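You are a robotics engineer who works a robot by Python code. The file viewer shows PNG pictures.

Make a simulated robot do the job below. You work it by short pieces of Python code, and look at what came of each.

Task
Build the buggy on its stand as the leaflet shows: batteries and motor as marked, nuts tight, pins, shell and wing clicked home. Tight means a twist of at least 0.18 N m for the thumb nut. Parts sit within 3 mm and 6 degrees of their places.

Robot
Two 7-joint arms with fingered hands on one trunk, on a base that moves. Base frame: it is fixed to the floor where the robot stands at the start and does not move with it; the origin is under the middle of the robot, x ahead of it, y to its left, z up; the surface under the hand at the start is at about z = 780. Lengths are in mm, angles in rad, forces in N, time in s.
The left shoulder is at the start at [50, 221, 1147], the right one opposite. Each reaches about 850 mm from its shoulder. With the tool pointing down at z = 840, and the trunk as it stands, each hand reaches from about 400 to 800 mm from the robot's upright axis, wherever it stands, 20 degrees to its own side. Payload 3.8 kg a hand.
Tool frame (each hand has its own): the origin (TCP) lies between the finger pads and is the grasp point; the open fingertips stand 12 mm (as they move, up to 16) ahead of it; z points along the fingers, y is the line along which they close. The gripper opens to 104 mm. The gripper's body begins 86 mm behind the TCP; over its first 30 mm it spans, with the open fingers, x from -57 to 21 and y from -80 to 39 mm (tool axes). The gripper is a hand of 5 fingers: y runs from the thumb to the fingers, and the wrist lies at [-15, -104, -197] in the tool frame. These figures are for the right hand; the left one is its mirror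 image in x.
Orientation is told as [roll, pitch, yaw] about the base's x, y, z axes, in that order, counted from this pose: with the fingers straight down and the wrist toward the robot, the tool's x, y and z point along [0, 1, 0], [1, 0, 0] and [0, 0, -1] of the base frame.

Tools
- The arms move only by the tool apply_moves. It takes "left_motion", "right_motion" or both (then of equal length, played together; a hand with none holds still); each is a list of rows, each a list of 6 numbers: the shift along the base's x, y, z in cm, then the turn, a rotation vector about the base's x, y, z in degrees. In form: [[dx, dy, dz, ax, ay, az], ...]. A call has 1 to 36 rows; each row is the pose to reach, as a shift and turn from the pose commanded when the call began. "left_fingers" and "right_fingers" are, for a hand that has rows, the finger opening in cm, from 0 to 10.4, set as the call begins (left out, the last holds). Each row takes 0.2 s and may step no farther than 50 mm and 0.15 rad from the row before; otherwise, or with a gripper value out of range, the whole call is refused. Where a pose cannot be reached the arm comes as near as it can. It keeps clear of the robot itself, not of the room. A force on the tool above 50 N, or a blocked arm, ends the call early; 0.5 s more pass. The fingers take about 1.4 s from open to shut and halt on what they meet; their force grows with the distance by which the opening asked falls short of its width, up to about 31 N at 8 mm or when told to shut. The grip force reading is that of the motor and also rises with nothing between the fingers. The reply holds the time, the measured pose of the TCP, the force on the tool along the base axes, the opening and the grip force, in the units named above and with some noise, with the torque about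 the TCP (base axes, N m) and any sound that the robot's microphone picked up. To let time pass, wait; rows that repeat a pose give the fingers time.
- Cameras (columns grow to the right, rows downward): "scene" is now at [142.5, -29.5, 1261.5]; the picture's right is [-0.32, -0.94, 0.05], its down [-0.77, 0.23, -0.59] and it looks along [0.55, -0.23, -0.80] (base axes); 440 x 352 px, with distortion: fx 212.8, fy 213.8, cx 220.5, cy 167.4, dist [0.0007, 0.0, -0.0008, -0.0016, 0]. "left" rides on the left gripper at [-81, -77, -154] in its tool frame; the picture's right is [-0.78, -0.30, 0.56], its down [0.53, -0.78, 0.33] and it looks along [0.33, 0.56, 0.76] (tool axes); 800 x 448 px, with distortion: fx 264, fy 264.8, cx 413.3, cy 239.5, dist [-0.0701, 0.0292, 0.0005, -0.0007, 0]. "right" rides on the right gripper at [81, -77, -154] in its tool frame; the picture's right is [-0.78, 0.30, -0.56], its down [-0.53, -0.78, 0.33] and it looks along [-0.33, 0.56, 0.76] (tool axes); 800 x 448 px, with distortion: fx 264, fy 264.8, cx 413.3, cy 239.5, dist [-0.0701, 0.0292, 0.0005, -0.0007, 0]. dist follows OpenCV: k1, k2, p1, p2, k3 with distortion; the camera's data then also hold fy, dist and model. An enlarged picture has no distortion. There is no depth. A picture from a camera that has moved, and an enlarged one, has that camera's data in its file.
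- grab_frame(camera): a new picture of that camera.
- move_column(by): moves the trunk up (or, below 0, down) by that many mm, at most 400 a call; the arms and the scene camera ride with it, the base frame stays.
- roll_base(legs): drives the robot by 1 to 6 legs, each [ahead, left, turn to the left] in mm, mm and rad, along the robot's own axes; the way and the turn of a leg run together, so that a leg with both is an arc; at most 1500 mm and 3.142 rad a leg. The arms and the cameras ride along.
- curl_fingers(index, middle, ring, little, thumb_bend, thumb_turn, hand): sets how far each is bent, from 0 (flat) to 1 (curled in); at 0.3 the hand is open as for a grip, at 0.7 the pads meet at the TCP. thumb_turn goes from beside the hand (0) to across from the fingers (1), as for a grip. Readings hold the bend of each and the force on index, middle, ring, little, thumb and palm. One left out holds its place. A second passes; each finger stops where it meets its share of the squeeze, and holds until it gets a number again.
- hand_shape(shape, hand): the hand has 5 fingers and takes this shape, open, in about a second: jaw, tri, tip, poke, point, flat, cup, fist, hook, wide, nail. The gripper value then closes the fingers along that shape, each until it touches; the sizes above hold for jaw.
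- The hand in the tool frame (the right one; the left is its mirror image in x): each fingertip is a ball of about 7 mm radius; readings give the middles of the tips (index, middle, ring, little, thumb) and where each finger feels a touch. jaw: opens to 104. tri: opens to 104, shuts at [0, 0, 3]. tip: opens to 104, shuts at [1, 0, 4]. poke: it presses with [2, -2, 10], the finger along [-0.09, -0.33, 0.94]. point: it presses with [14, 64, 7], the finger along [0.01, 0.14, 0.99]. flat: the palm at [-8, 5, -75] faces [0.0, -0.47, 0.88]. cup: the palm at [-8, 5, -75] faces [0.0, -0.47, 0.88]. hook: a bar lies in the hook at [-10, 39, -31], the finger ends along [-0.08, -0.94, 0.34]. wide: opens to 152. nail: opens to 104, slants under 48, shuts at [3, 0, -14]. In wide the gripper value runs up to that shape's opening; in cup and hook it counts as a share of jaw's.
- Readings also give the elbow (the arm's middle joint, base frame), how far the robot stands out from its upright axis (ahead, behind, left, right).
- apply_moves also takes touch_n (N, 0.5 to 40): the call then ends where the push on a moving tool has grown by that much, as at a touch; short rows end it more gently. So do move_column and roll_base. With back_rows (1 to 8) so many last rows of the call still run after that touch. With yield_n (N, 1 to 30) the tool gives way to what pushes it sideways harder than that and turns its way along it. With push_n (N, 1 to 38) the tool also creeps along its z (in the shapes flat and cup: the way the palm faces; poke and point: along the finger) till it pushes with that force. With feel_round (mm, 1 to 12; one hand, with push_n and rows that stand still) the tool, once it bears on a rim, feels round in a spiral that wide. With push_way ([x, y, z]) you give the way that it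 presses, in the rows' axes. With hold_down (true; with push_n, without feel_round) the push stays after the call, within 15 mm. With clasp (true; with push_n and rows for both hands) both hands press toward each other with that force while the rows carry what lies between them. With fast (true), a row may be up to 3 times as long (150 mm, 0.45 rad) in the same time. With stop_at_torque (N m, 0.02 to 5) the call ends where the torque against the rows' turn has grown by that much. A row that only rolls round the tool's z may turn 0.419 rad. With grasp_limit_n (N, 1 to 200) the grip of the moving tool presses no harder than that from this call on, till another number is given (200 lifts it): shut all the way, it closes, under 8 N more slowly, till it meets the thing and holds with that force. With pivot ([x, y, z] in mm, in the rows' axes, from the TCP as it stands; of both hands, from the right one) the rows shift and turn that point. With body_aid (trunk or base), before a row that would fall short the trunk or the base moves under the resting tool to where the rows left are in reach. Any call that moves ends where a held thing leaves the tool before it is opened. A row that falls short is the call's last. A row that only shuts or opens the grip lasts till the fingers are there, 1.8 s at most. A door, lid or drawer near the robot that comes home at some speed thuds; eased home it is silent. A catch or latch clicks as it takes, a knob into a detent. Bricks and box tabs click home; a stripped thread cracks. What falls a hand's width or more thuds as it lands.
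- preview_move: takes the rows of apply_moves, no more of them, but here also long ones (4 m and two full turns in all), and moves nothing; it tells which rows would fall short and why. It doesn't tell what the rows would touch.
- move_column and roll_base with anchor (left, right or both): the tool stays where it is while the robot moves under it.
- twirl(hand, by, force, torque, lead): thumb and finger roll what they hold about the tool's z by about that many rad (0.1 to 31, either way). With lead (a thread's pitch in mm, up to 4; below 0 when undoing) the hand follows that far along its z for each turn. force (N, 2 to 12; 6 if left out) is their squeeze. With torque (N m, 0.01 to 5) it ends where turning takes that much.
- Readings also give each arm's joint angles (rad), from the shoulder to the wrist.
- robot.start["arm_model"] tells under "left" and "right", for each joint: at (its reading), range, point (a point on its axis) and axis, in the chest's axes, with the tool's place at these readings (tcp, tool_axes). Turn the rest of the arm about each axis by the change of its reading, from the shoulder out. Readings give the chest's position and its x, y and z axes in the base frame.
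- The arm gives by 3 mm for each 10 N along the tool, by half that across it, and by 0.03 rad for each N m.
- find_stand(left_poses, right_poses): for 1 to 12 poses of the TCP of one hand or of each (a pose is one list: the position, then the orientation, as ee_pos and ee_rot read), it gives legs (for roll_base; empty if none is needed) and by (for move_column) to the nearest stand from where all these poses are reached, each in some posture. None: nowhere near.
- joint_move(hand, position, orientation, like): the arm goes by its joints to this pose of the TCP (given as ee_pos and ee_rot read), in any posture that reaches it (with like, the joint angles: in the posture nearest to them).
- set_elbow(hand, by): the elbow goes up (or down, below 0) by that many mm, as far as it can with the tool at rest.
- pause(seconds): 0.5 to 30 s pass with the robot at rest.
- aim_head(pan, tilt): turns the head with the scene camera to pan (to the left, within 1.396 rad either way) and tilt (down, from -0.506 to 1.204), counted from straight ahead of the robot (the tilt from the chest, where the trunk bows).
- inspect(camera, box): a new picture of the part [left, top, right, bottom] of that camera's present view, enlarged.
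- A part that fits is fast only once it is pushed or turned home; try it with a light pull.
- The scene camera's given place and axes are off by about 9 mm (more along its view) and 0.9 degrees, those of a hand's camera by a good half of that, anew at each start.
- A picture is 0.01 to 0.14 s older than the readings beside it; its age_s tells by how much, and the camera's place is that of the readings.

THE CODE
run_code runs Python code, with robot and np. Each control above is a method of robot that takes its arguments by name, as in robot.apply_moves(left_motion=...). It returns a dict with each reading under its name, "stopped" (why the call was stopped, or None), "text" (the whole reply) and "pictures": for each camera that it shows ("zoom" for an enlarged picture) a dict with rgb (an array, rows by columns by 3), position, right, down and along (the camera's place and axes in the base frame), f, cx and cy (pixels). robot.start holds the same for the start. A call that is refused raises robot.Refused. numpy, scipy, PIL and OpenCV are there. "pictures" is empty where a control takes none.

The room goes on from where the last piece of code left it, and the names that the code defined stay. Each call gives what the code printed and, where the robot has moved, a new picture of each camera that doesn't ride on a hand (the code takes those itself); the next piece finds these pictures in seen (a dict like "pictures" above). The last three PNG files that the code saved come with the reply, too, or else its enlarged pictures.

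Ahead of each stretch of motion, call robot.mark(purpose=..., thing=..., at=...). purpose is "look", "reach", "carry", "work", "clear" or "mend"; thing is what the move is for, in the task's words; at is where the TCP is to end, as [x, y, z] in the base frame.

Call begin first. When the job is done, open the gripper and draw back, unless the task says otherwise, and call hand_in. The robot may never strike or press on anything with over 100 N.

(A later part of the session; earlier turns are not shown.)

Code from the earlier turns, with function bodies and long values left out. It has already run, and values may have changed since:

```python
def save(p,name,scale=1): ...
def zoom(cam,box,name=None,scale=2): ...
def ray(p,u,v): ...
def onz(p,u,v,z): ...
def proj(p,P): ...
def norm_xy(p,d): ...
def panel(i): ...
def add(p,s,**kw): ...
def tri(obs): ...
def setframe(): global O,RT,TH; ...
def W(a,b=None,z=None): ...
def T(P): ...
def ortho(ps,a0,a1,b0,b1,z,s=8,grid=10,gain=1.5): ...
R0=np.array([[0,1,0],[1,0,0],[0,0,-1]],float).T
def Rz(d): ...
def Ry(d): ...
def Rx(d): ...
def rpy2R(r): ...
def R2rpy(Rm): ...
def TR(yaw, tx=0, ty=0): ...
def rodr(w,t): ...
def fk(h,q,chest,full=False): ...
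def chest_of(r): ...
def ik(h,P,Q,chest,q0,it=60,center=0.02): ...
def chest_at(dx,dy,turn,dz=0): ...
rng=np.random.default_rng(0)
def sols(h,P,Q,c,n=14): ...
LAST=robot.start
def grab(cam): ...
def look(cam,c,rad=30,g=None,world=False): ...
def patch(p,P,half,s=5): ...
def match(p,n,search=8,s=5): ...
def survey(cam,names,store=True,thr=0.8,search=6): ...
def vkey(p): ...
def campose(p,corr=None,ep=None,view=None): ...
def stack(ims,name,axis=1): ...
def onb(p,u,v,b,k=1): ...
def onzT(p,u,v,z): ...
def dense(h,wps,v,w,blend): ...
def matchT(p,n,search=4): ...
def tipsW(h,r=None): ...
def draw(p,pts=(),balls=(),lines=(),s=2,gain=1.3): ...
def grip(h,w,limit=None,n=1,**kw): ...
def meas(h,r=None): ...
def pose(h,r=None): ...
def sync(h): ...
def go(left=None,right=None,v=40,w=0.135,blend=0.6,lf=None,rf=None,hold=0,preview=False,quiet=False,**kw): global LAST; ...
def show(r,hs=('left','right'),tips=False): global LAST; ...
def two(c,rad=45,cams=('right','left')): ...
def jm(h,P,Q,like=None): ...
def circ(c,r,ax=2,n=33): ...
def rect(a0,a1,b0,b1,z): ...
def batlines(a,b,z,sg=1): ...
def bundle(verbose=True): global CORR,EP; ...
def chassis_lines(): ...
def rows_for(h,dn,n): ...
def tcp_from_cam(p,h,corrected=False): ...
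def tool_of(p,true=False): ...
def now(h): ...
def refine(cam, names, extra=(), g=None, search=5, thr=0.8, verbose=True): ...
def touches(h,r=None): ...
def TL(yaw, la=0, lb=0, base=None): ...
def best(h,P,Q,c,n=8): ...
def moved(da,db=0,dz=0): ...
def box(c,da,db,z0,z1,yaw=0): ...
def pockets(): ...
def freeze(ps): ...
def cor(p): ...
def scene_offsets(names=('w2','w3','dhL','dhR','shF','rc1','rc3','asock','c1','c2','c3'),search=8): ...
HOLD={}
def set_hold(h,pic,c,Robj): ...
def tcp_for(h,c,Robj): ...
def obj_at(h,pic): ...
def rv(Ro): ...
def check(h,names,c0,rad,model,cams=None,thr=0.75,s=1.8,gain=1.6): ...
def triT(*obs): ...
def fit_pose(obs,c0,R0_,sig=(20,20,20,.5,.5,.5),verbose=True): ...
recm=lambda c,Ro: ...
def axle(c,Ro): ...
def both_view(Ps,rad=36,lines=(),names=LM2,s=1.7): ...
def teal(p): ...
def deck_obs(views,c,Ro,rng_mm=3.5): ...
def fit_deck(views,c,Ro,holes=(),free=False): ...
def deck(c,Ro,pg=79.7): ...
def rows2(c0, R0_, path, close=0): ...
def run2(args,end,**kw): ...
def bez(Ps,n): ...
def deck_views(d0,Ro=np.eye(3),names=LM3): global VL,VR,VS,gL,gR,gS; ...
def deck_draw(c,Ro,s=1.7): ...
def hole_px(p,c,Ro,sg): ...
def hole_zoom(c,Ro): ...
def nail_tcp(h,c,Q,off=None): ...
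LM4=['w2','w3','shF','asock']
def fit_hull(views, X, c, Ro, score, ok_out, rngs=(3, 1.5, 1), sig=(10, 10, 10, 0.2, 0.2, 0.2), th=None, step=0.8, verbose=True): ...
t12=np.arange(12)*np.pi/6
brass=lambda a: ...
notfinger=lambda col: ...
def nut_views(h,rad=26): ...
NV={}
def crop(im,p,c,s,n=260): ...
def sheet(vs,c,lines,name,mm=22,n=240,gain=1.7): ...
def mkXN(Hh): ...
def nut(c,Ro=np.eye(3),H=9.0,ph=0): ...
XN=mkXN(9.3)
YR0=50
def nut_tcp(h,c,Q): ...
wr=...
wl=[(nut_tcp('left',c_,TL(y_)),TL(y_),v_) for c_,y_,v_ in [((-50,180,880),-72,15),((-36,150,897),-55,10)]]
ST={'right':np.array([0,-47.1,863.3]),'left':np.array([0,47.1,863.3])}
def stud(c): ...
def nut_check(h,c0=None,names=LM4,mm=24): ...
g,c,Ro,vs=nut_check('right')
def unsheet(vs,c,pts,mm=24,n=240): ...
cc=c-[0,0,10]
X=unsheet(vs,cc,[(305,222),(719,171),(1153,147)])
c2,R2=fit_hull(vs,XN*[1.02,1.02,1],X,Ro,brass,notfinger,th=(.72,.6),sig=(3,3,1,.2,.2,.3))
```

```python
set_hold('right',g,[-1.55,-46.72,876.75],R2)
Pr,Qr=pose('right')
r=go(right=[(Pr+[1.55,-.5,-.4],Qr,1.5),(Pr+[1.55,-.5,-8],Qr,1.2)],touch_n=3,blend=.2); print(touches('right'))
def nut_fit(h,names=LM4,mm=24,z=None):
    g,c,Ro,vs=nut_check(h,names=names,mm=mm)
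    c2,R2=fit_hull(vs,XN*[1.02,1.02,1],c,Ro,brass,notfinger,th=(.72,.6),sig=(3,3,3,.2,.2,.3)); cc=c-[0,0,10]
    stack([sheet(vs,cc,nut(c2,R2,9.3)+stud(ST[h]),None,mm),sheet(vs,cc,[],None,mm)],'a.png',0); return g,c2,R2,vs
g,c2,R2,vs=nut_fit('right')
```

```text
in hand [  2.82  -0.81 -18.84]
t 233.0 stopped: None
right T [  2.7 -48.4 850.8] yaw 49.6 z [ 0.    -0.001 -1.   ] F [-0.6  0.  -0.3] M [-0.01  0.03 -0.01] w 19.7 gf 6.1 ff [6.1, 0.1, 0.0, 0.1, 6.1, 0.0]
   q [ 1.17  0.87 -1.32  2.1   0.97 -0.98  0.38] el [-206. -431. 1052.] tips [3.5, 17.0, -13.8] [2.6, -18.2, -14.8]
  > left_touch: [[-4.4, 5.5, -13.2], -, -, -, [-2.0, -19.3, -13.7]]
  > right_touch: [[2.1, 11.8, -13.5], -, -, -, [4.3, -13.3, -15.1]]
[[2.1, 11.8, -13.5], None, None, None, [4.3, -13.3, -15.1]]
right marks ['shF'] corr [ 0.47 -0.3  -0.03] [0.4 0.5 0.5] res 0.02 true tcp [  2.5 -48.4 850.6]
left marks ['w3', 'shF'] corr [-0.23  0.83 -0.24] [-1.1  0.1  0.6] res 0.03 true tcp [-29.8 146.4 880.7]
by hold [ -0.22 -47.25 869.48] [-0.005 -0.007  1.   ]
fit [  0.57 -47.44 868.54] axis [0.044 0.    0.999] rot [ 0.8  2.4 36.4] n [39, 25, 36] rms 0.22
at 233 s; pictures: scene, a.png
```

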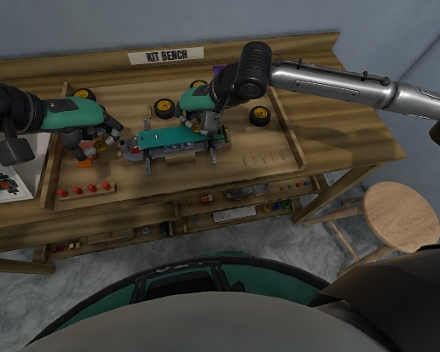

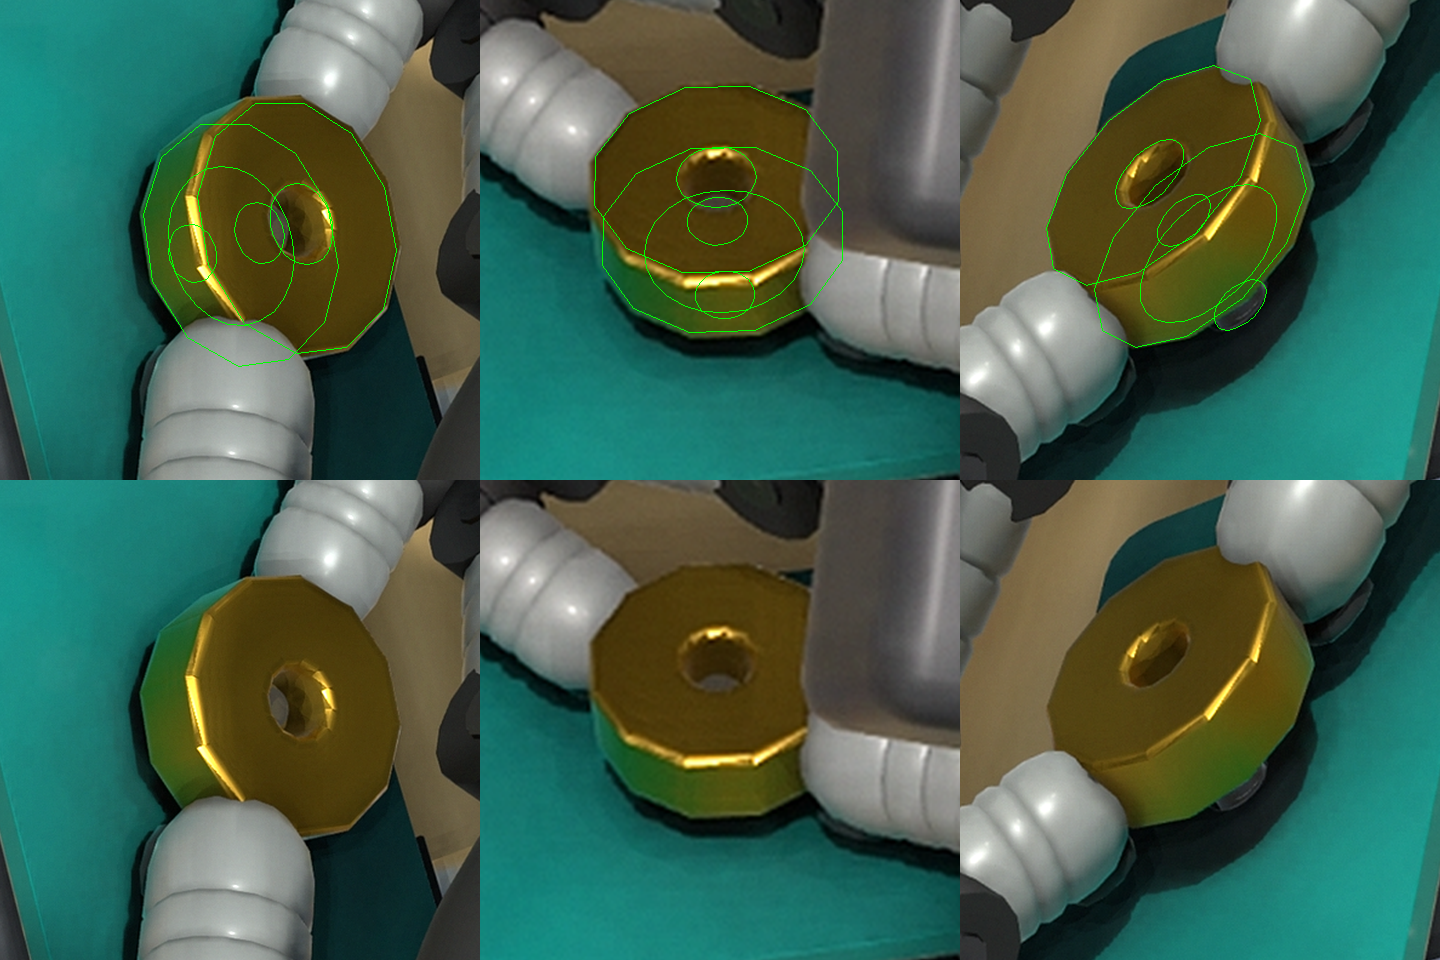

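```python
Pr,Qr=pose('right'); cn=T(W(Pr)+Qr@HOLD['right'][0])
Q2=TL(38); P2=nut_tcp('right',cn+[0,0,-7.5],Q2); Q1=TL(41); P1=nut_tcp('right',cn+[0,0,-2.5],Q1)
r=go(right=[(P1,Q1,1.2),(P2,Q2,1.2)],touch_n=3,w=.08); print(touches('right'))
g,c2,R2,vs=nut_fit('right')
```

```text
t 234.9 stopped: stopped in row 7 (right hand): the force on the tool changed by as much as was asked; the commanded pose now lies on the row's line, as far along as the tool got
right T [  1.9 -49.5 849. ] yaw 39.5 z [-0.001 -0.003 -1.   ] F [0.6 0.1 0.7] M [-0.03 -0.02  0.01] w 19.9 gf 6.1 ff [7.0, 0.0, 0.0, 0.1, 6.9, 0.0]
   q [ 1.14  0.85 -1.31  2.15  0.81 -1.07  0.62] el [-207. -425. 1044.] tips [2.4, 16.2, -13.4] [2.1, -18.0, -15.4]
  > left_touch: [[-3.5, 5.2, -12.6], -, -, -, [-2.1, -19.2, -13.9]]
  > right_touch: [[1.9, 11.8, -13.8], -, -, -, [3.5, -13.4, -14.9]]
  > stopped in row 7 (right hand): the force on the tool changed by as much as was asked; the commanded pose now lies on the row's line, as far along as the tool got
[[1.9, 11.8, -13.8], None, None, None, [3.5, -13.4, -14.9]]
right marks ['w2', 'shF'] corr [ 0.69  0.07 -0.59] [0.2 0.3 1.2] res 0.05 true tcp [  1.9 -48.7 848.8]
left marks ['w3', 'shF'] corr [-0.27  0.85 -0.26] [-1.1  0.1  0.6] res 0.03 true tcp [-30.  146.3 880.8]
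by hold [ -0.51 -47.01 867.63] [-0.003 -0.004  1.   ]
fit [  0.35 -47.47 866.34] axis [-0.006  0.042  0.999] rot [-2.5  0.3 29.2] n [42, 0, 28] rms 0.26
at 235 s; pictures: scene, a.png
```

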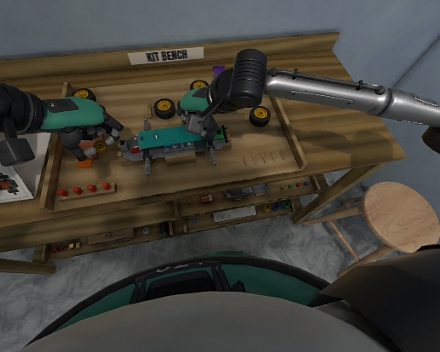

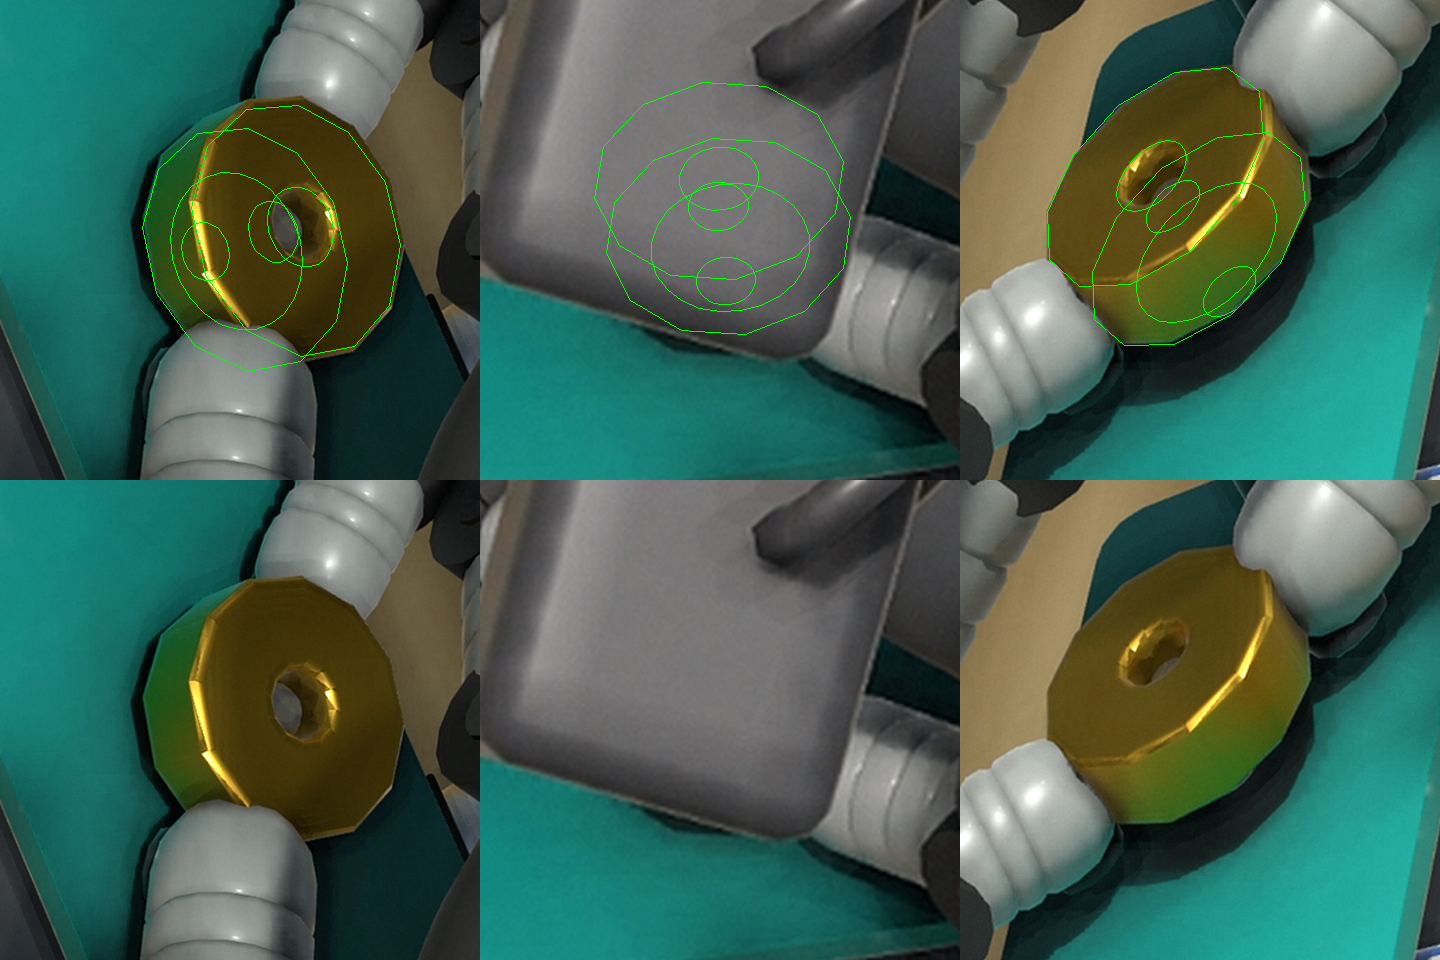

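```python
robot.mark(purpose='work',thing='front thumb nut',at=W([1.9,-49.5,844.5]).tolist())
r=robot.twirl(hand='right',by=6.3,force=6,torque=0.25,lead=1.5); show(r,['right']); sync('right'); print(r['text'].split('\n')[-3:])
def nut_fit(h,c0,names=LM4,mm=24):
    oh='left' if h=='right' else 'right'; g=refine(h,names,thr=.8,verbose=False); go_=refine(oh,names,thr=.8,verbose=False)
    cc=np.array(c0)-[0,0,6]; vs=[v for v in (look(h,cc,mm+3,g),look('scene',cc,mm+3),look(oh,cc,mm+3,go_)) if v]
    best_=None
    for y0 in (0,10,20):
        c2,R2=fit_hull(vs,XN*[1.02,1.02,1],np.array(c0,float),Rz(y0),brass,notfinger,th=(.72,.6),sig=(.3,.3,3,.005,.005,.3))
    stack([sheet(vs,cc,nut(c2,R2,9.3)+stud(ST[h]),None,mm),sheet(vs,cc,[],None,mm)],'a.png',0); return g,c2,R2,vs
g,c2,R2,vs=nut_fit('right',[0,-47.1,865])
```

```text
t 259.2 stopped: None
right T [  2.6 -49.3 847.9] yaw 39.0 z [ 0.    -0.005 -1.   ] F [-0.7 -0.1  0.1] M [-0.   -0.05 -0.01] w 25.9 gf 0.2 ff [0.1, 0.0, 0.0, 0.1, 0.0, 0.0]
   q [ 1.13  0.85 -1.31  2.14  0.8  -1.07  0.63] el [-208. -431. 1043.] tips [10.4, 20.7, -13.8] [-3.5, -19.9, -14.9]
  > left_touch: [[-3.1, 4.9, -13.2], -, -, -, [-2.3, -18.4, -13.8]]
  > fingers rolled: 6.266
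  > strokes: 12
['head pan, tilt: [-0.202, 0.948]', 'fingers rolled: 6.266', 'strokes: 12']
fit [ -1.15 -46.63 866.07] axis [0.    0.008 1.   ] rot [-0.5  0.  -0.9] n [43, 0, 39] rms 0.23
fit [ -1.22 -46.59 866.17] axis [0.001 0.003 1.   ] rot [-0.1  0.1  3.6] n [43, 0, 35] rms 0.26
fit [ -0.91 -46.54 865.88] axis [0.012 0.027 1.   ] rot [-1.4  1.  23. ] n [41, 0, 41] rms 0.26
at 259 s; pictures: scene, a.png
```

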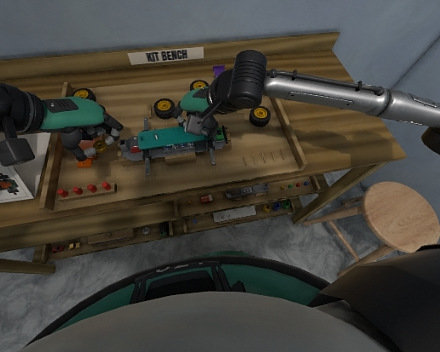

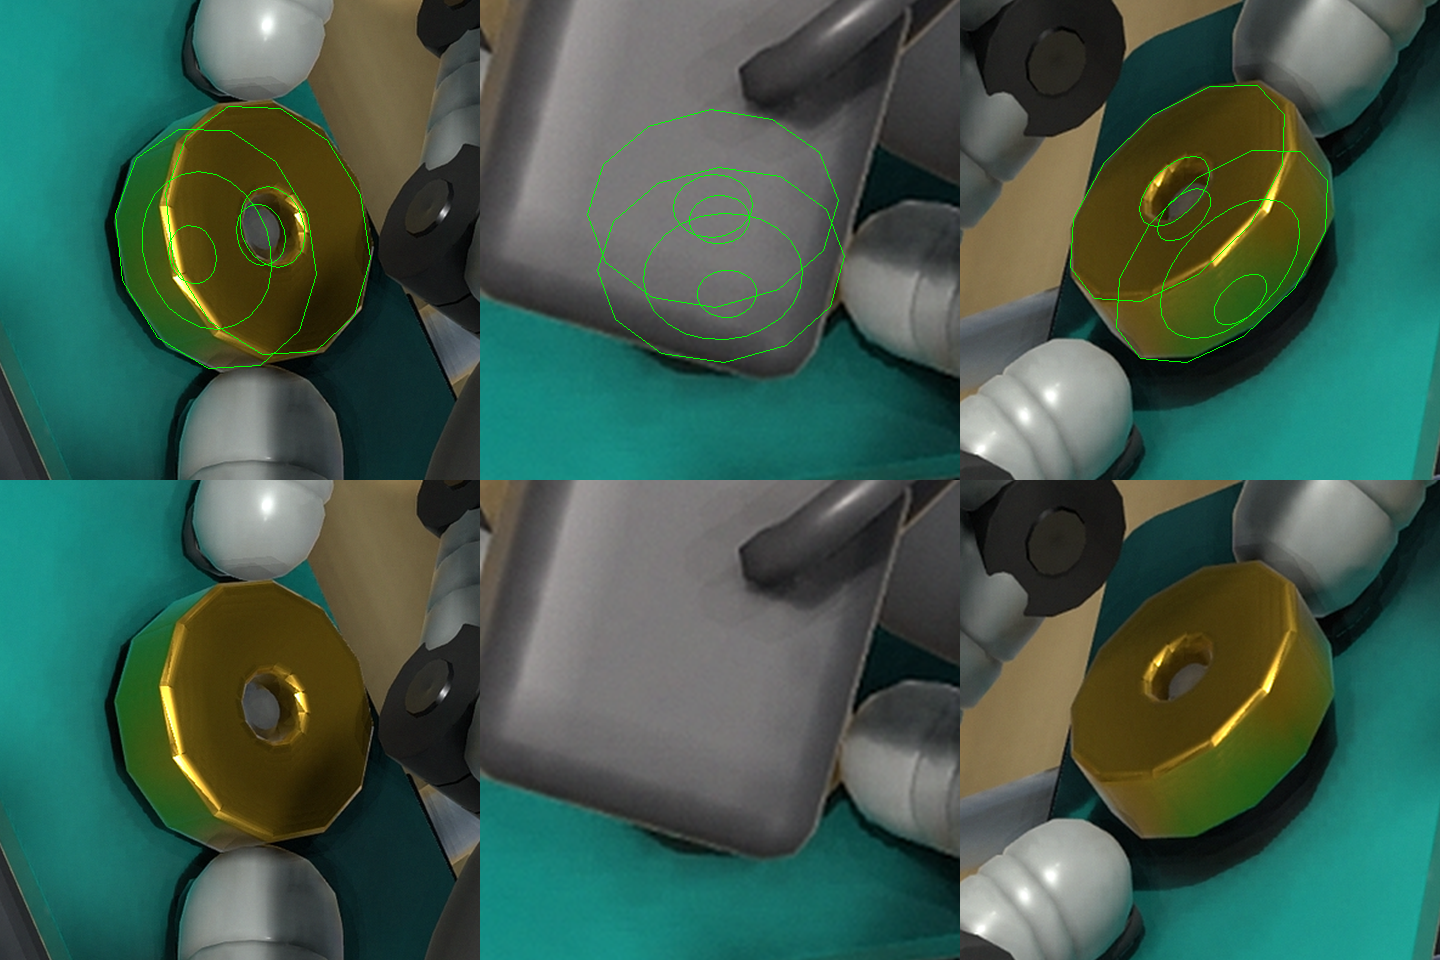

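```python
r=robot.twirl(hand='right',by=22,force=6,torque=0.25,lead=1.2); show(r,['right']); sync('right')
def nut_pic(h,z,mm=20):
    oh='left' if h=='right' else 'right'; g=refine(h,LM4,thr=.8,verbose=False); go_=refine(oh,LM4,thr=.8,verbose=False)
    cc=np.array([0,ST[h][1],858.]); vs=[v for v in (look(h,cc,mm+3,g),look('scene',cc,mm+3),look(oh,cc,mm+3,go_)) if v]
    stack([sheet(vs,cc,nut([0,ST[h][1],z],np.eye(3),9.3)[2:]+stud(ST[h]),None,mm),sheet(vs,cc,[],None,mm)],'a.png',0); return vs
vs=nut_pic('right',862.5)
```

```text
t 361.9 stopped: it turns too hard, or the strokes slip, at about 0.21 N m
right T [ -2.3 -47.5 854.9] yaw 31.4 z [ 0.032  0.034 -0.999] F [0.2 1.1 0.2] M [-0.02  0.02 -0.01] w 33.7 gf 0.0 ff [0.0, 0.1, 0.0, 0.0, 0.1, 0.0]
   q [ 0.96  0.83 -1.15  2.22  0.63 -1.19  0.75] el [-221. -422. 1013.] tips [1.6, 24.1, -12.7] [0.9, -25.4, -14.8]
  > left_touch: [[-2.8, 5.1, -12.1], -, -, -, [-1.5, -19.0, -14.3]]
  > fingers rolled: 18.588
  > strokes: 31
  > stopped: it turns too hard, or the strokes slip, at about 0.21 N m
at 362 s; pictures: scene, a.png
```

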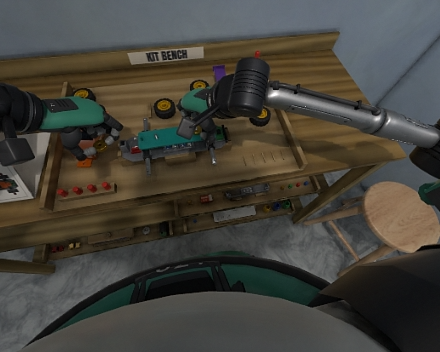

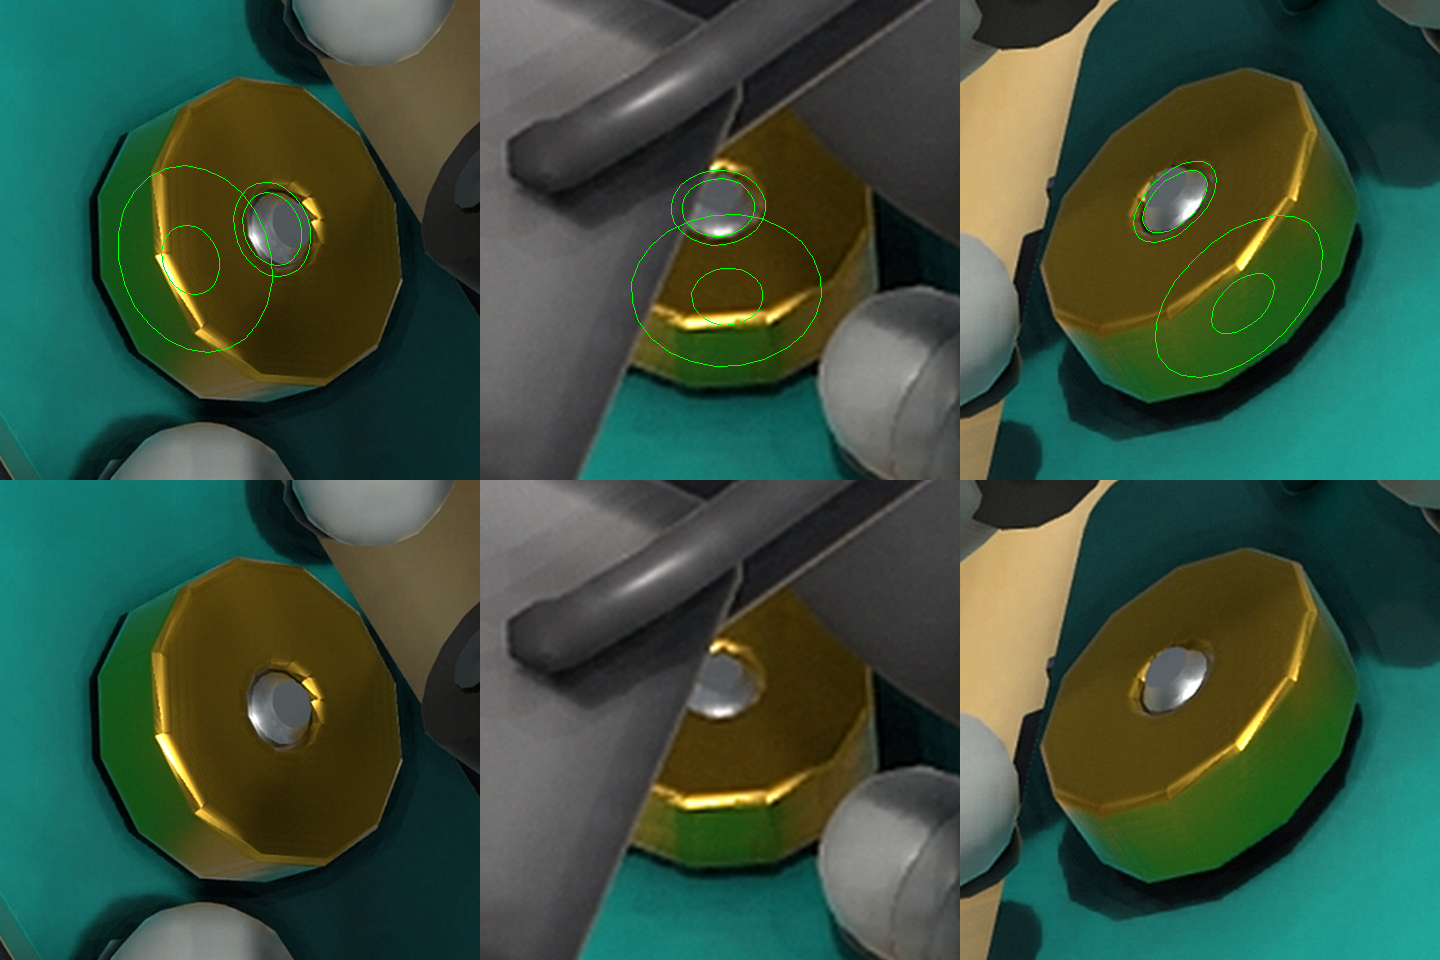

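```python
g=refine('right',LM4,thr=.8); Pt,Qt=tool_of(g,True); err=T(Pt)-meas('right')[0]; print('err',err)
Q=TL(42); Pg=T(W([0,-47.1,859.2])-Q@np.array([2.6,-.5,-14.3]))-err*[1,1,0]; print(Pg)
robot.mark(purpose='work',thing='front thumb nut (final tightening)',at=W(Pg).tolist())
r=go(right=[(Pg+[0,0,6],Q,4),(Pg+[0,0,-.5],Q,2)],touch_n=2.5,w=.1); print(touches('right'))
g=refine('right',LM4,thr=.8); P,Q_=tool_of(g,True); ti=np.array(LAST['right_fingertips']); print('pinch centre',T(P+Q_@((ti[0]+ti[4])/2)).round(1))
vs=nut_pic('right',862.7,26)
```

```text
right marks ['w2', 'shF'] corr [-0.39  1.15 -0.2 ] [-0.9 -0.6 -0.4] res 0.03 true tcp [ -2.9 -47.4 856.1]
err [-0.55125691  0.15739781  1.24019177]
[  2.6625689  -48.85500905 844.9       ]
t 363.8 stopped: None
right T [  1.9 -49.8 846.1] yaw 42.1 z [ 0.004  0.001 -1.   ] F [-0.4 -0.  -0.2] M [ 0.01  0.   -0.03] w 33.4 gf 0.0 ff [0.0, 0.0, 0.0, 0.1, 0.1, 0.0]
   q [ 1.    0.83 -1.16  2.14  0.81 -1.1   0.49] el [-219. -423. 1017.] tips [1.6, 24.1, -12.7] [0.9, -25.4, -14.8]
  > left_touch: [[-2.8, 4.0, -13.1], -, -, -, [-1.0, -18.5, -13.9]]
None
right marks ['shF'] corr [-0.71  0.45 -0.01] [-0.4 -0.7 -0.8] res 0.03 true tcp [  2.  -48.7 846.2]
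pinch centre [  0.7 -48.2 859.9]
at 364 s; pictures: scene, a.png
```

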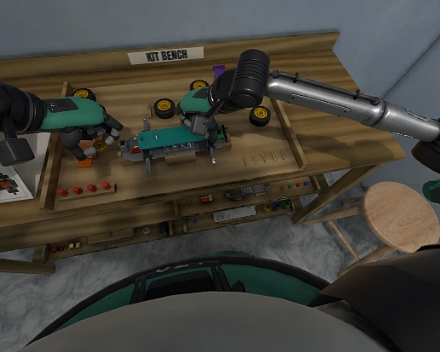

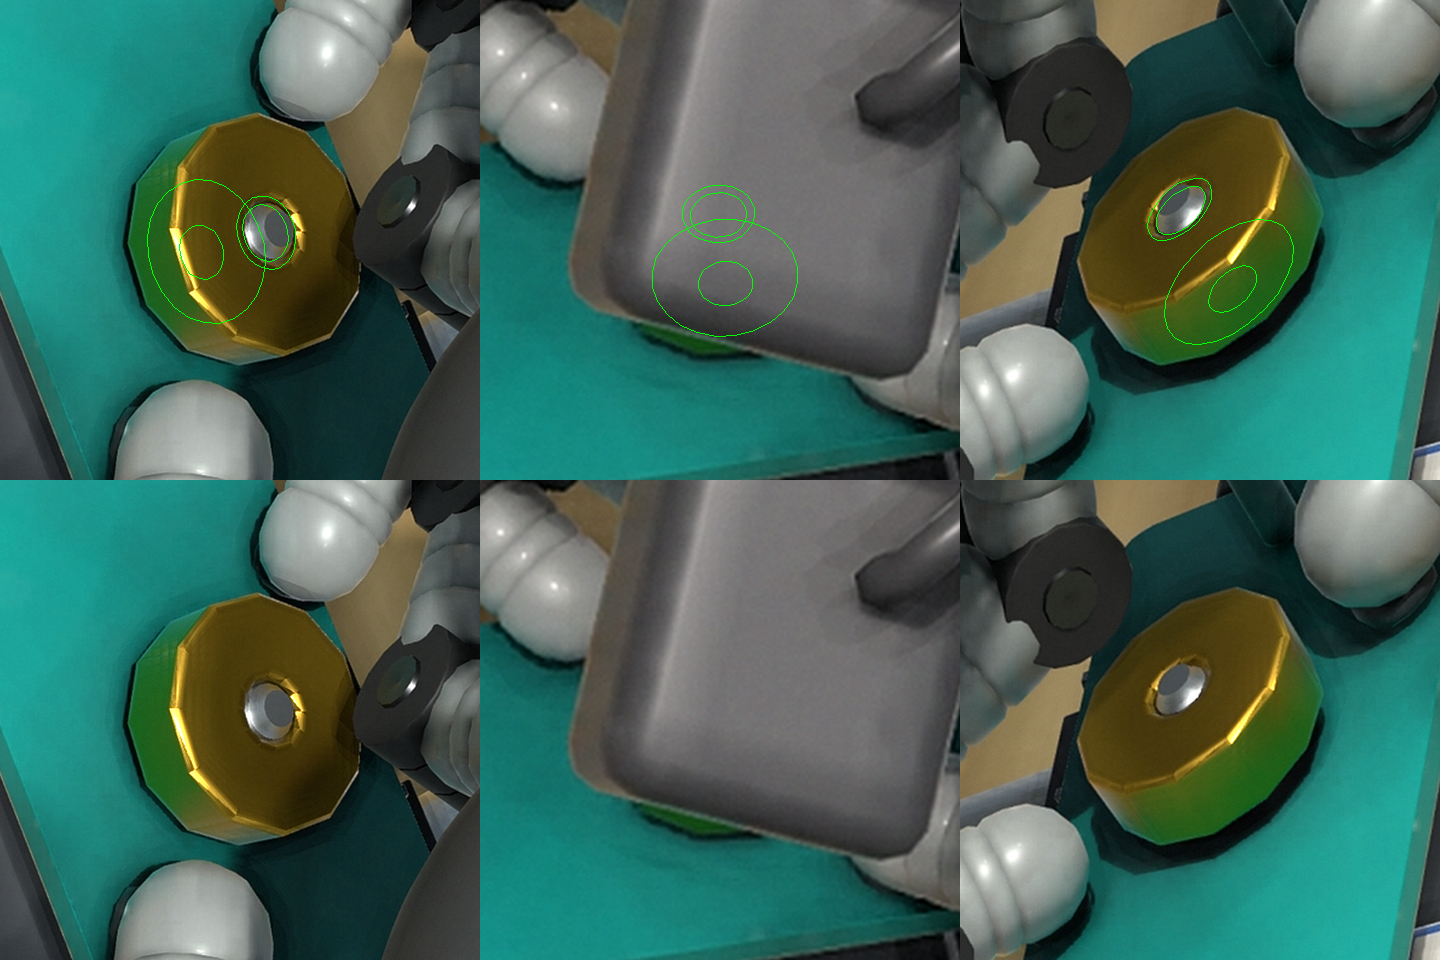

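```python
def torque_about(h,axis_pt,r=None):
    r=r or LAST; F=np.array(r[h+'_ft_force']); M=np.array(r[h+'_torque']); d=(np.array(r[h+'_ee_pos'])-W(axis_pt))/1000
    return (M+np.cross(d,F))[2]
r=robot.apply_moves(right_motion=[[0,0,-.06,0,0,0]]*3,right_fingers=0,grasp_limit_n=25); show(r,['right']); sync('right')
print(touches('right'),'torque',torque_about('right',ST['right']))
vs0=nut_pic('right',862.7,26)
tch=touches('right'); mid=(np.array(tch[0])+np.array(tch[4]))/2; print(mid)
```

```text
t 365.3 stopped: None
right T [  1.4 -49.2 845.7] yaw 42.1 z [ 0.004  0.001 -1.   ] F [-0.  -0.6 -0.4] M [-0.    0.01 -0.07] w 16.9 gf 25.6 ff [22.2, 0.0, 0.0, 0.0, 22.6, 0.1]
   q [ 0.99  0.83 -1.17  2.14  0.8  -1.1   0.49] el [-216. -422. 1021.] tips [5.4, 14.4, -14.6] [2.4, -16.7, -14.7]
  > left_touch: [[-2.7, 4.4, -12.9], -, -, -, [-1.4, -18.5, -13.8]]
  > right_touch: [[3.4, 11.4, -13.6], -, -, -, [2.1, -12.4, -14.8]]
[[3.4, 11.4, -13.6], None, None, None, [2.1, -12.4, -14.8]] torque -0.07087457077958613
[  2.75  -0.5  -14.2 ]
at 366 s; pictures: scene, a.png
```

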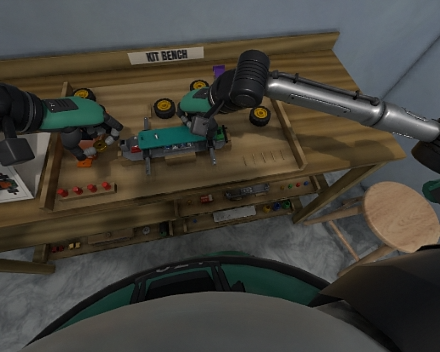

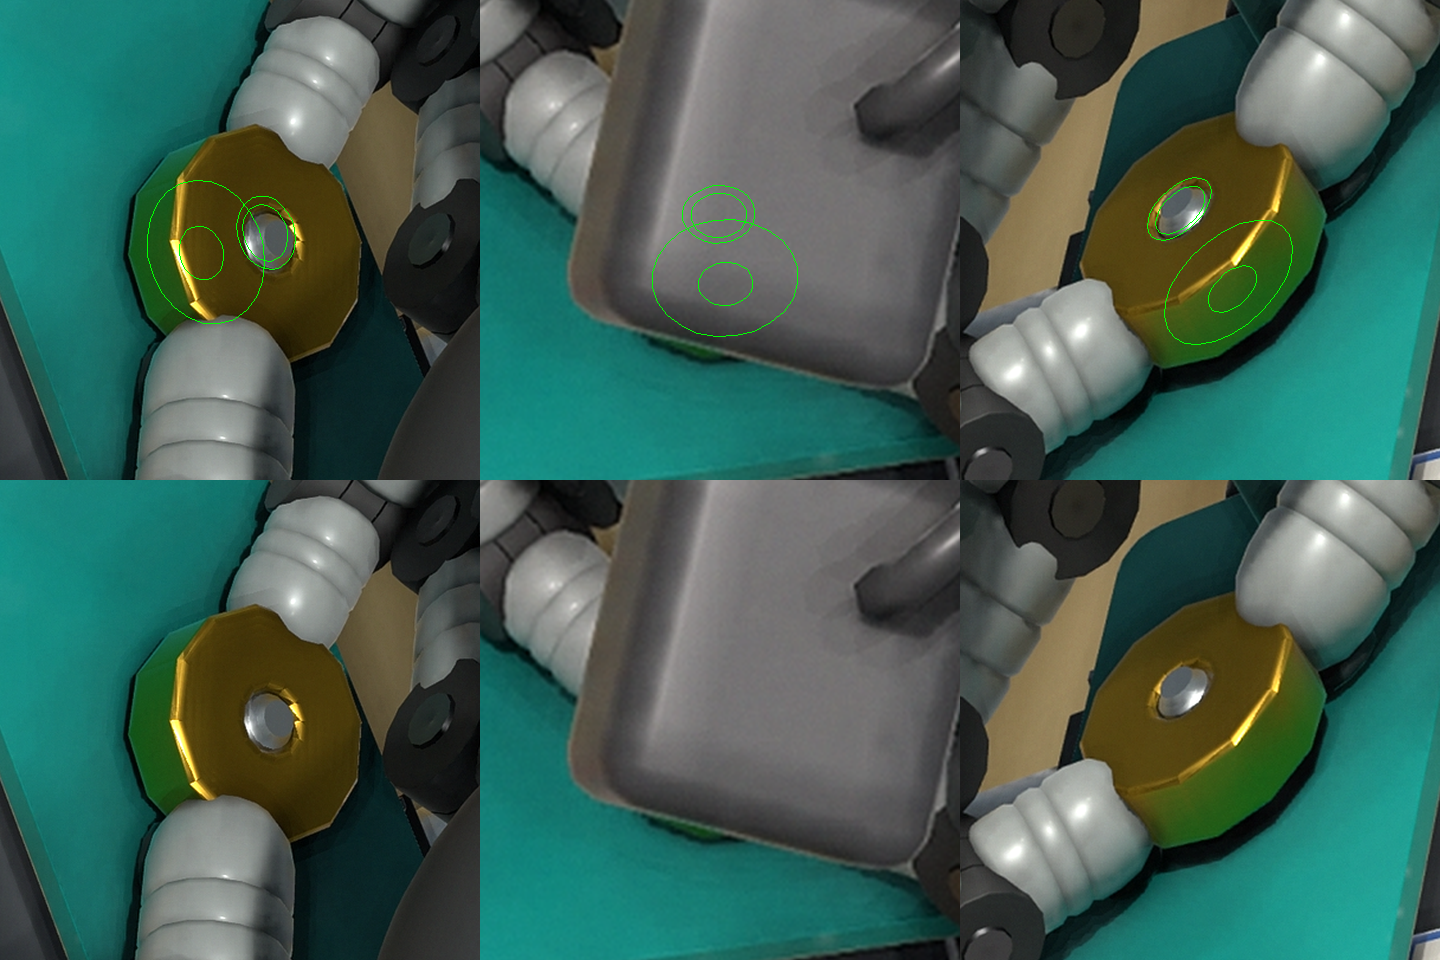

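```python
def wrist_turn(h,mid,deg,step,stop):
    Q=rpy2R(LAST[h+'_ee_rot']); piv=(Q@np.array(mid)).tolist()
    rows=[[0,0,0,0,0,-step*(i+1)] for i in range(int(deg/step))]
    r=robot.apply_moves(**{h+'_motion':rows},pivot=piv,stop_at_torque=stop); show(r,[h]); sync(h)
    print(touches(h),'torque',round(torque_about(h,ST[h]),3)); return r
r=wrist_turn('right',mid,40,2,0.28)
vs1=nut_pic('right',862.7,26)
```

```text
t 372.2 stopped: None
right T [ -0.3 -48.7 846.1] yaw 2.7 z [ 0.002 -0.006 -1.   ] F [-1.3 -0.1  1.1] M [-0.02 -0.03  0.34] w 16.4 gf 25.1 ff [27.2, 0.0, 0.0, 0.0, 28.2, 0.0]
   q [ 0.92  0.64 -1.18  2.18  0.37 -1.6   1.21] el [-202. -375.  984.] tips [3.1, 14.7, -14.5] [1.1, -16.4, -14.9]
  > left_touch: [[-3.7, 4.6, -13.0], -, -, -, [-0.6, -19.4, -15.3]]
  > right_touch: [[2.7, 12.1, -13.5], -, -, -, [3.0, -12.9, -14.3]]
[[2.7, 12.1, -13.5], None, None, None, [3.0, -12.9, -14.3]] torque 0.338
at 372 s; pictures: scene, a.png
```

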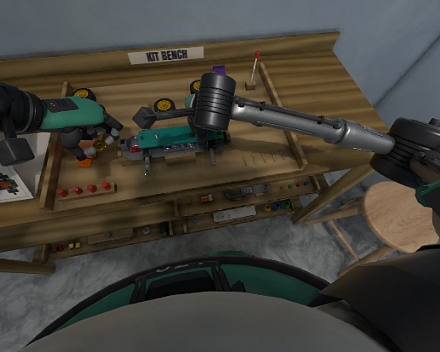

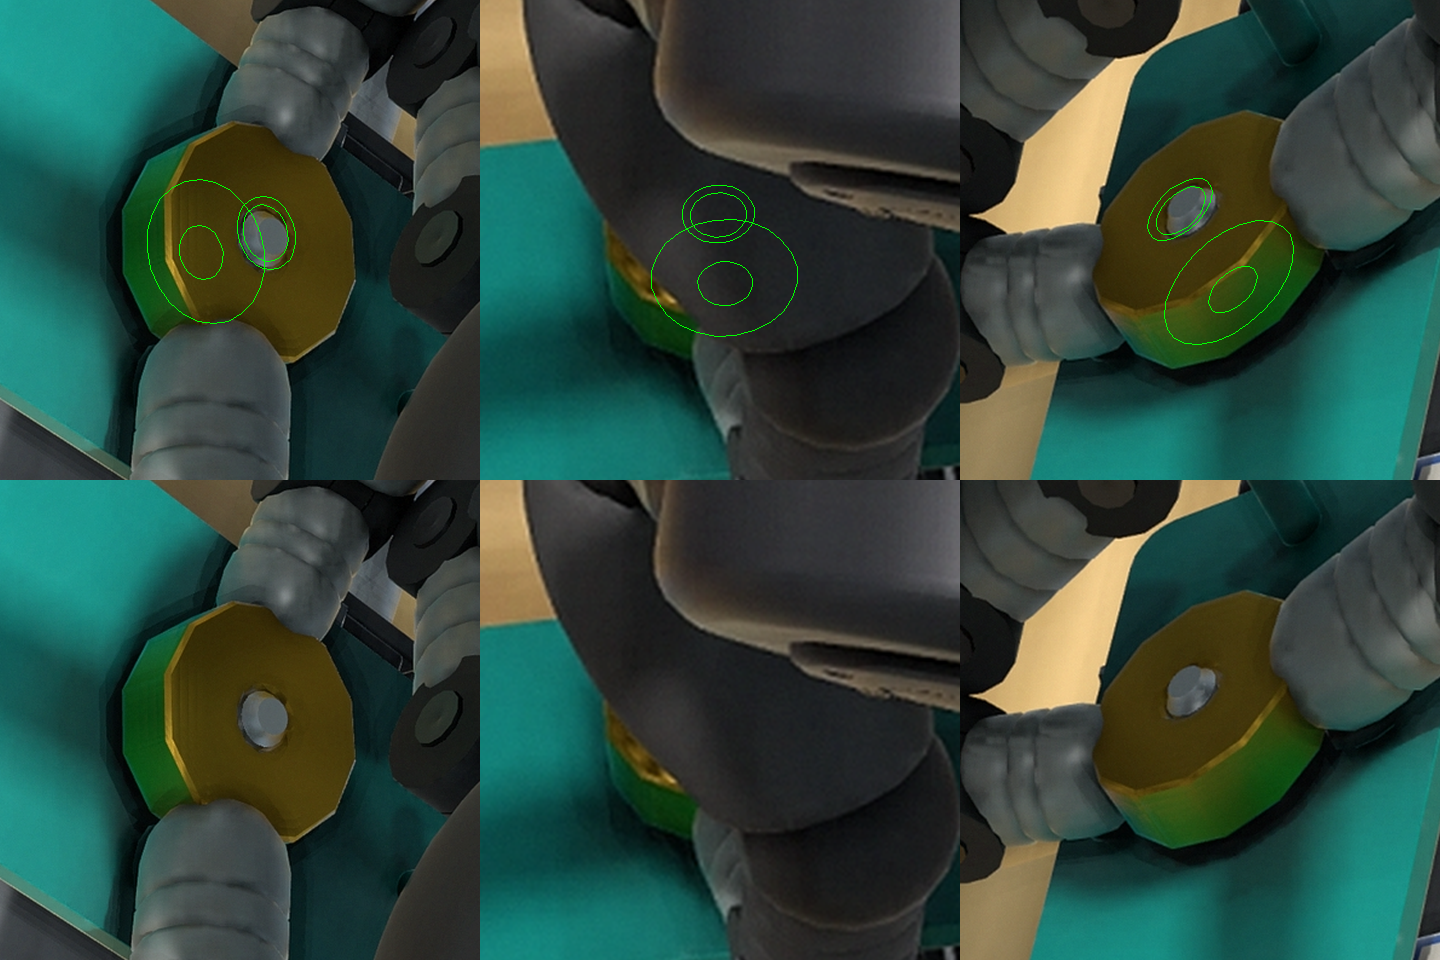

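```python
ch=chest_of(LAST); print(T(ch[0]))
def hand_pts(h,w=59):
    e=w/2+7
    Pn=[(1,e,4,7),(1,e+2,10,3),(1,e+11,-11,8),(0,min(e+19,56),-35,9),(6,36,-72,12),(0,-e,3,7.5),(0,-e-2,9,3),(0,-e-12,-18,9.5),(0,-54,-58,14),(0,-40,-90,22),
        (-11,28,-30,9),(-8,-2,-40,8.5),(-27,26,-37,9),(-26,-3,-48,8),(-44,20,-48,8.5),(-11,35,-72,11),(-28,33,-75,11),(-45,25,-80,11),(-40,-10,-105,20),(0,5,-100,22),(-15,-50,-140,38),(81,-77,-154,30),(45,-85,-175,18),(-15,-104,-197,48)]
    A=np.array(Pn,float)
    if h=='left': A[:,0]*=-1
    return A
def boxd(X,lo,hi):
    d=np.maximum(np.maximum(np.array(lo)-X,X-np.array(hi)),0); return np.linalg.norm(d,axis=1)
BUG=[((-36,-125,790),(36,135,824)),((-24,-89,824),(24,89,851)),((-45,-36,790),(45,36,827)),((-13,-60,851),(13,60,864)),((-27,-131,790),(27,144,827)),((-10,117,824),(10,132,850))]
BENCH=[((-137,-900,740),(320,900,791.4)),((300,-900,790),(340,900,860))]
def clear(h,P,Q,obst,w=59,skip=()):
    A=hand_pts(h,w); X=P+A[:,:3]@(RT.T@Q).T; d=np.min([boxd(X,lo,hi) for lo,hi in obst],axis=0)-A[:,3]
    d[list(skip)]=99; return d.min(),int(d.argmin())
def wheelQ(h,s,phi,th):
    # phi>0: the hand leans to its index side at the pick; th: turn about the wheel's axis
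    sg=1 if h=='right' else -1
    return RT@(Ry(90*s) if s else np.eye(3))@Rz(th)@R0@Ry(-phi*sg)
for h in ('right','left'):
    Q=wheelQ(h,0,45,0); print(h,(RT.T@Q).round(2).T, (RT.T@Q@hand_pts(h)[21,:3]).round())
def ikbest(h,P,Q,c,n=5):
    out=[]
    for k in range(n):
        q0=np.array([rng.uniform(.2,1.6),rng.uniform(0.1,1.1),rng.uniform(-1.6,0),1.6,rng.uniform(0,2),-1.3,rng.uniform(-2,1.5)])
        q,e,m,el=ik(h,W(P),Q,c,q0,it=35)
        if e<2 and q[5]<0.1 and q[1]<1.7: out.append((m,q,el))
    return max(out,key=lambda x:x[0]) if out else None
import time; t0=time.time(); cand={}
for s in (-1,1):
    for phi in (-50,-40,40,50):
        for th in range(-180,180,15):
            Q=wheelQ('right',s,phi,th); cl=min(clear('right',np.array([s*x,-75,828.6]),Q,BUG+BENCH)[0] for x in (58,104)); cl2=min(clear('right',np.array([s*x,75,828.6]),Q,BUG+BENCH)[0] for x in (58,104))
            if max(cl,cl2)>1: cand[s,phi,th]=(round(cl),round(cl2))
print(cand,time.time()-t0)
```

```text
[-425.07624407   -2.74529871 1156.7       ]
right [[-0.    0.71 -0.71]
 [ 1.    0.    0.  ]
 [ 0.   -0.71 -0.71]] [-77. 166.  52.]
left [[-0.    0.71  0.71]
 [ 1.    0.    0.  ]
 [-0.    0.71 -0.71]] [ -77. -166.   52.]
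{(-1, -50, 45): (2, 2), (-1, -50, 60): (9, 6), (-1, -50, 75): (5, 4), (-1, -50, 90): (4, 4), (-1, -50, 105): (5, 6), (-1, -50, 120): (8, 8), (-1, -50, 135): (1, 1), (-1, -40, 45): (2, 2), (-1, -40, 60): (10, 6), (-1, -40, 75): (5, 4), (-1, -40, 90): (3, 3), (-1, -40, 105): (4, 6), (-1, -40, 120): (7, 9), (-1, 40, -135): (1, 1), (-1, 40, -120): (10, 5), (-1, 40, -105): (6, 3), (-1, 40, -90): (3, 2), (-1, 40, -75): (4, 5), (-1, 40, -60): (6, 10), (-1, 40, -45): (2, 2), (-1, 50, -135): (2, 2), (-1, 50, -120): (9, 6), (-1, 50, -105): (6, 4), (-1, 50, -90): (4, 3), (-1, 50, -75): (4, 5), (-1, 50, -60): (6, 9), (-1, 50, -45): (2, 2), (1, -50, -120): (5, 5), (1, -50, -105): (4, 5), (1, -50, -90): (4, 4), (1, -50, -75): (6, 5), (1, -50, -60): (8, 8), (1, -50, -45): (1, 1), (1, -40, -75): (5, 4), (1, -40, -60): (9, 7), (1, 40, 45): (1, 1), (1, 40, 60): (5, 10), (1, 40, 75): (3, 6), (1, 40, 90): (2, 3), (1, 40, 105): (5, 4), (1, 50, 45): (2, 2), (1, 50, 60): (6, 9), (1, 50, 75): (4, 6), (1, 50, 90): (3, 4), (1, 50, 105): (5, 4), (1, 50, 120): (9, 6), (1, 50, 135): (2, 2)} 0.28881359100341797
at 372 s; pictures: none, as the robot has not moved
```

```python
t0=time.time(); RES={}
opts={-1:[(-50,60),(-50,90),(-50,120),(-40,60),(-40,90),(-40,120),(40,-60),(50,-60)],1:[(40,60),(40,90),(50,60),(50,90),(50,120),(-50,-60),(-40,-60)]}
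for s in (-1,1):
    for b0 in (-75,75):
        for phi,th in opts[s]:
            Q=wheelQ('right',s,phi,th); row=[]
            for da in ((-120,-60,0) if s<0 else (0,50,100)):
                o=[ikbest('right',[s*x,b0,828.6],Q,moved(da),3) for x in (58,104)]
                row.append(round(min(x[0] for x in o),2) if all(o) else None)
            print(s,b0,phi,th,row,'wrist',(np.array([s*104,b0,828.6])+RT.T@Q@[-15,-104,-197]).round())
print(time.time()-t0)
```

```text
-1 -75 -50 60 [np.float64(0.46), np.float64(0.29), np.float64(0.14)] wrist [-219. -245.  916.]
-1 -75 -50 90 [np.float64(0.31), np.float64(0.12), None] wrist [-219. -179.  989.]
-1 -75 -50 120 [np.float64(0.35), np.float64(0.17), np.float64(0.02)] wrist [-219.  -85. 1020.]
-1 -75 -40 60 [None, np.float64(0.28), None] wrist [-245. -234.  896.]
-1 -75 -40 90 [np.float64(0.27), np.float64(0.1), None] wrist [-245. -179.  967.]
-1 -75 -40 120 [np.float64(0.28), np.float64(0.12), None] wrist [-245.  -96. 1000.]
-1 -75 40 -60 [np.float64(0.23), np.float64(0.25), np.float64(0.27)] wrist [-265.   73.  876.]
-1 -75 50 -60 [np.float64(0.18), np.float64(0.16), np.float64(0.0)] wrist [-242.   86.  899.]
-1 75 -50 60 [np.float64(0.55), np.float64(0.38), np.float64(0.24)] wrist [-219.  -95.  916.]
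-1 75 -50 90 [np.float64(0.5), np.float64(0.33), np.float64(0.19)] wrist [-219.  -29.  989.]
-1 75 -50 120 [np.float64(0.61), np.float64(0.46), np.float64(0.4)] wrist [-219.   65. 1020.]
-1 75 -40 60 [np.float64(0.54), np.float64(0.39), np.float64(0.27)] wrist [-245.  -84.  896.]
-1 75 -40 90 [np.float64(0.47), np.float64(0.31), np.float64(0.19)] wrist [-245.  -29.  967.]
-1 75 -40 120 [np.float64(0.6), np.float64(0.47), np.float64(0.36)] wrist [-245.   54. 1000.]
-1 75 40 -60 [None, None, None] wrist [-265.  223.  876.]
-1 75 50 -60 [None, None, None] wrist [-242.  236.  899.]
1 -75 40 60 [None, None, np.float64(0.22)] wrist [ 265. -107.  980.]
1 -75 40 90 [None, None, np.float64(0.23)] wrist [ 265. -179.  944.]
1 -75 50 60 [None, np.float64(0.22), np.float64(0.27)] wrist [ 242.  -94. 1003.]
1 -75 50 90 [None, np.float64(0.27), np.float64(0.38)] wrist [ 242. -179.  970.]
1 -75 50 120 [None, None, np.float64(0.28)] wrist [ 242. -236.  899.]
1 -75 -50 -60 [None, None, np.float64(0.17)] wrist [ 219.  -65. 1020.]
1 -75 -40 -60 [None, None, np.float64(0.12)] wrist [ 245.  -54. 1000.]
1 75 40 60 [None, None, None] wrist [265.  43. 980.]
1 75 40 90 [None, None, np.float64(0.24)] wrist [265. -29. 944.]
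1 75 50 60 [None, None, np.float64(0.17)] wrist [ 242.   56. 1003.]
1 75 50 90 [None, None, np.float64(0.45)] wrist [242. -29. 970.]
1 75 50 120 [None, None, np.float64(0.42)] wrist [242. -86. 899.]
1 75 -50 -60 [None, None, None] wrist [ 219.   85. 1020.]
1 75 -40 -60 [None, None, None] wrist [ 245.   96. 1000.]
18.5198016166687
at 372 s; pictures: none, as the robot has not moved
```

```python
def ps(P,Q): return [*map(float,W(P)),*map(float,R2rpy(Q))]
for th in (60,75,90):
    Qr_=wheelQ('right',1,50,th); Ql_=wheelQ('left',1,50,-th)
    r=robot.find_stand(right_poses=[ps([x,-75,828.6],Qr_) for x in (58,104)],left_poses=[ps([x,75,828.6],Ql_) for x in (58,104)]); print(th,r['text'])
g1=grab('scene'); g2=grab('left'); g3=grab('right'); save(g1,'a.png',2.5); save(g2,'b.png',1.6); save(g3,'c.png',1.6)
```

```text
60 legs: []
by: -200.0
75 legs: []
by: -200.0
90 legs: []
by: -200.0
at 372 s; pictures: scene, a.png, b.png, c.png
```

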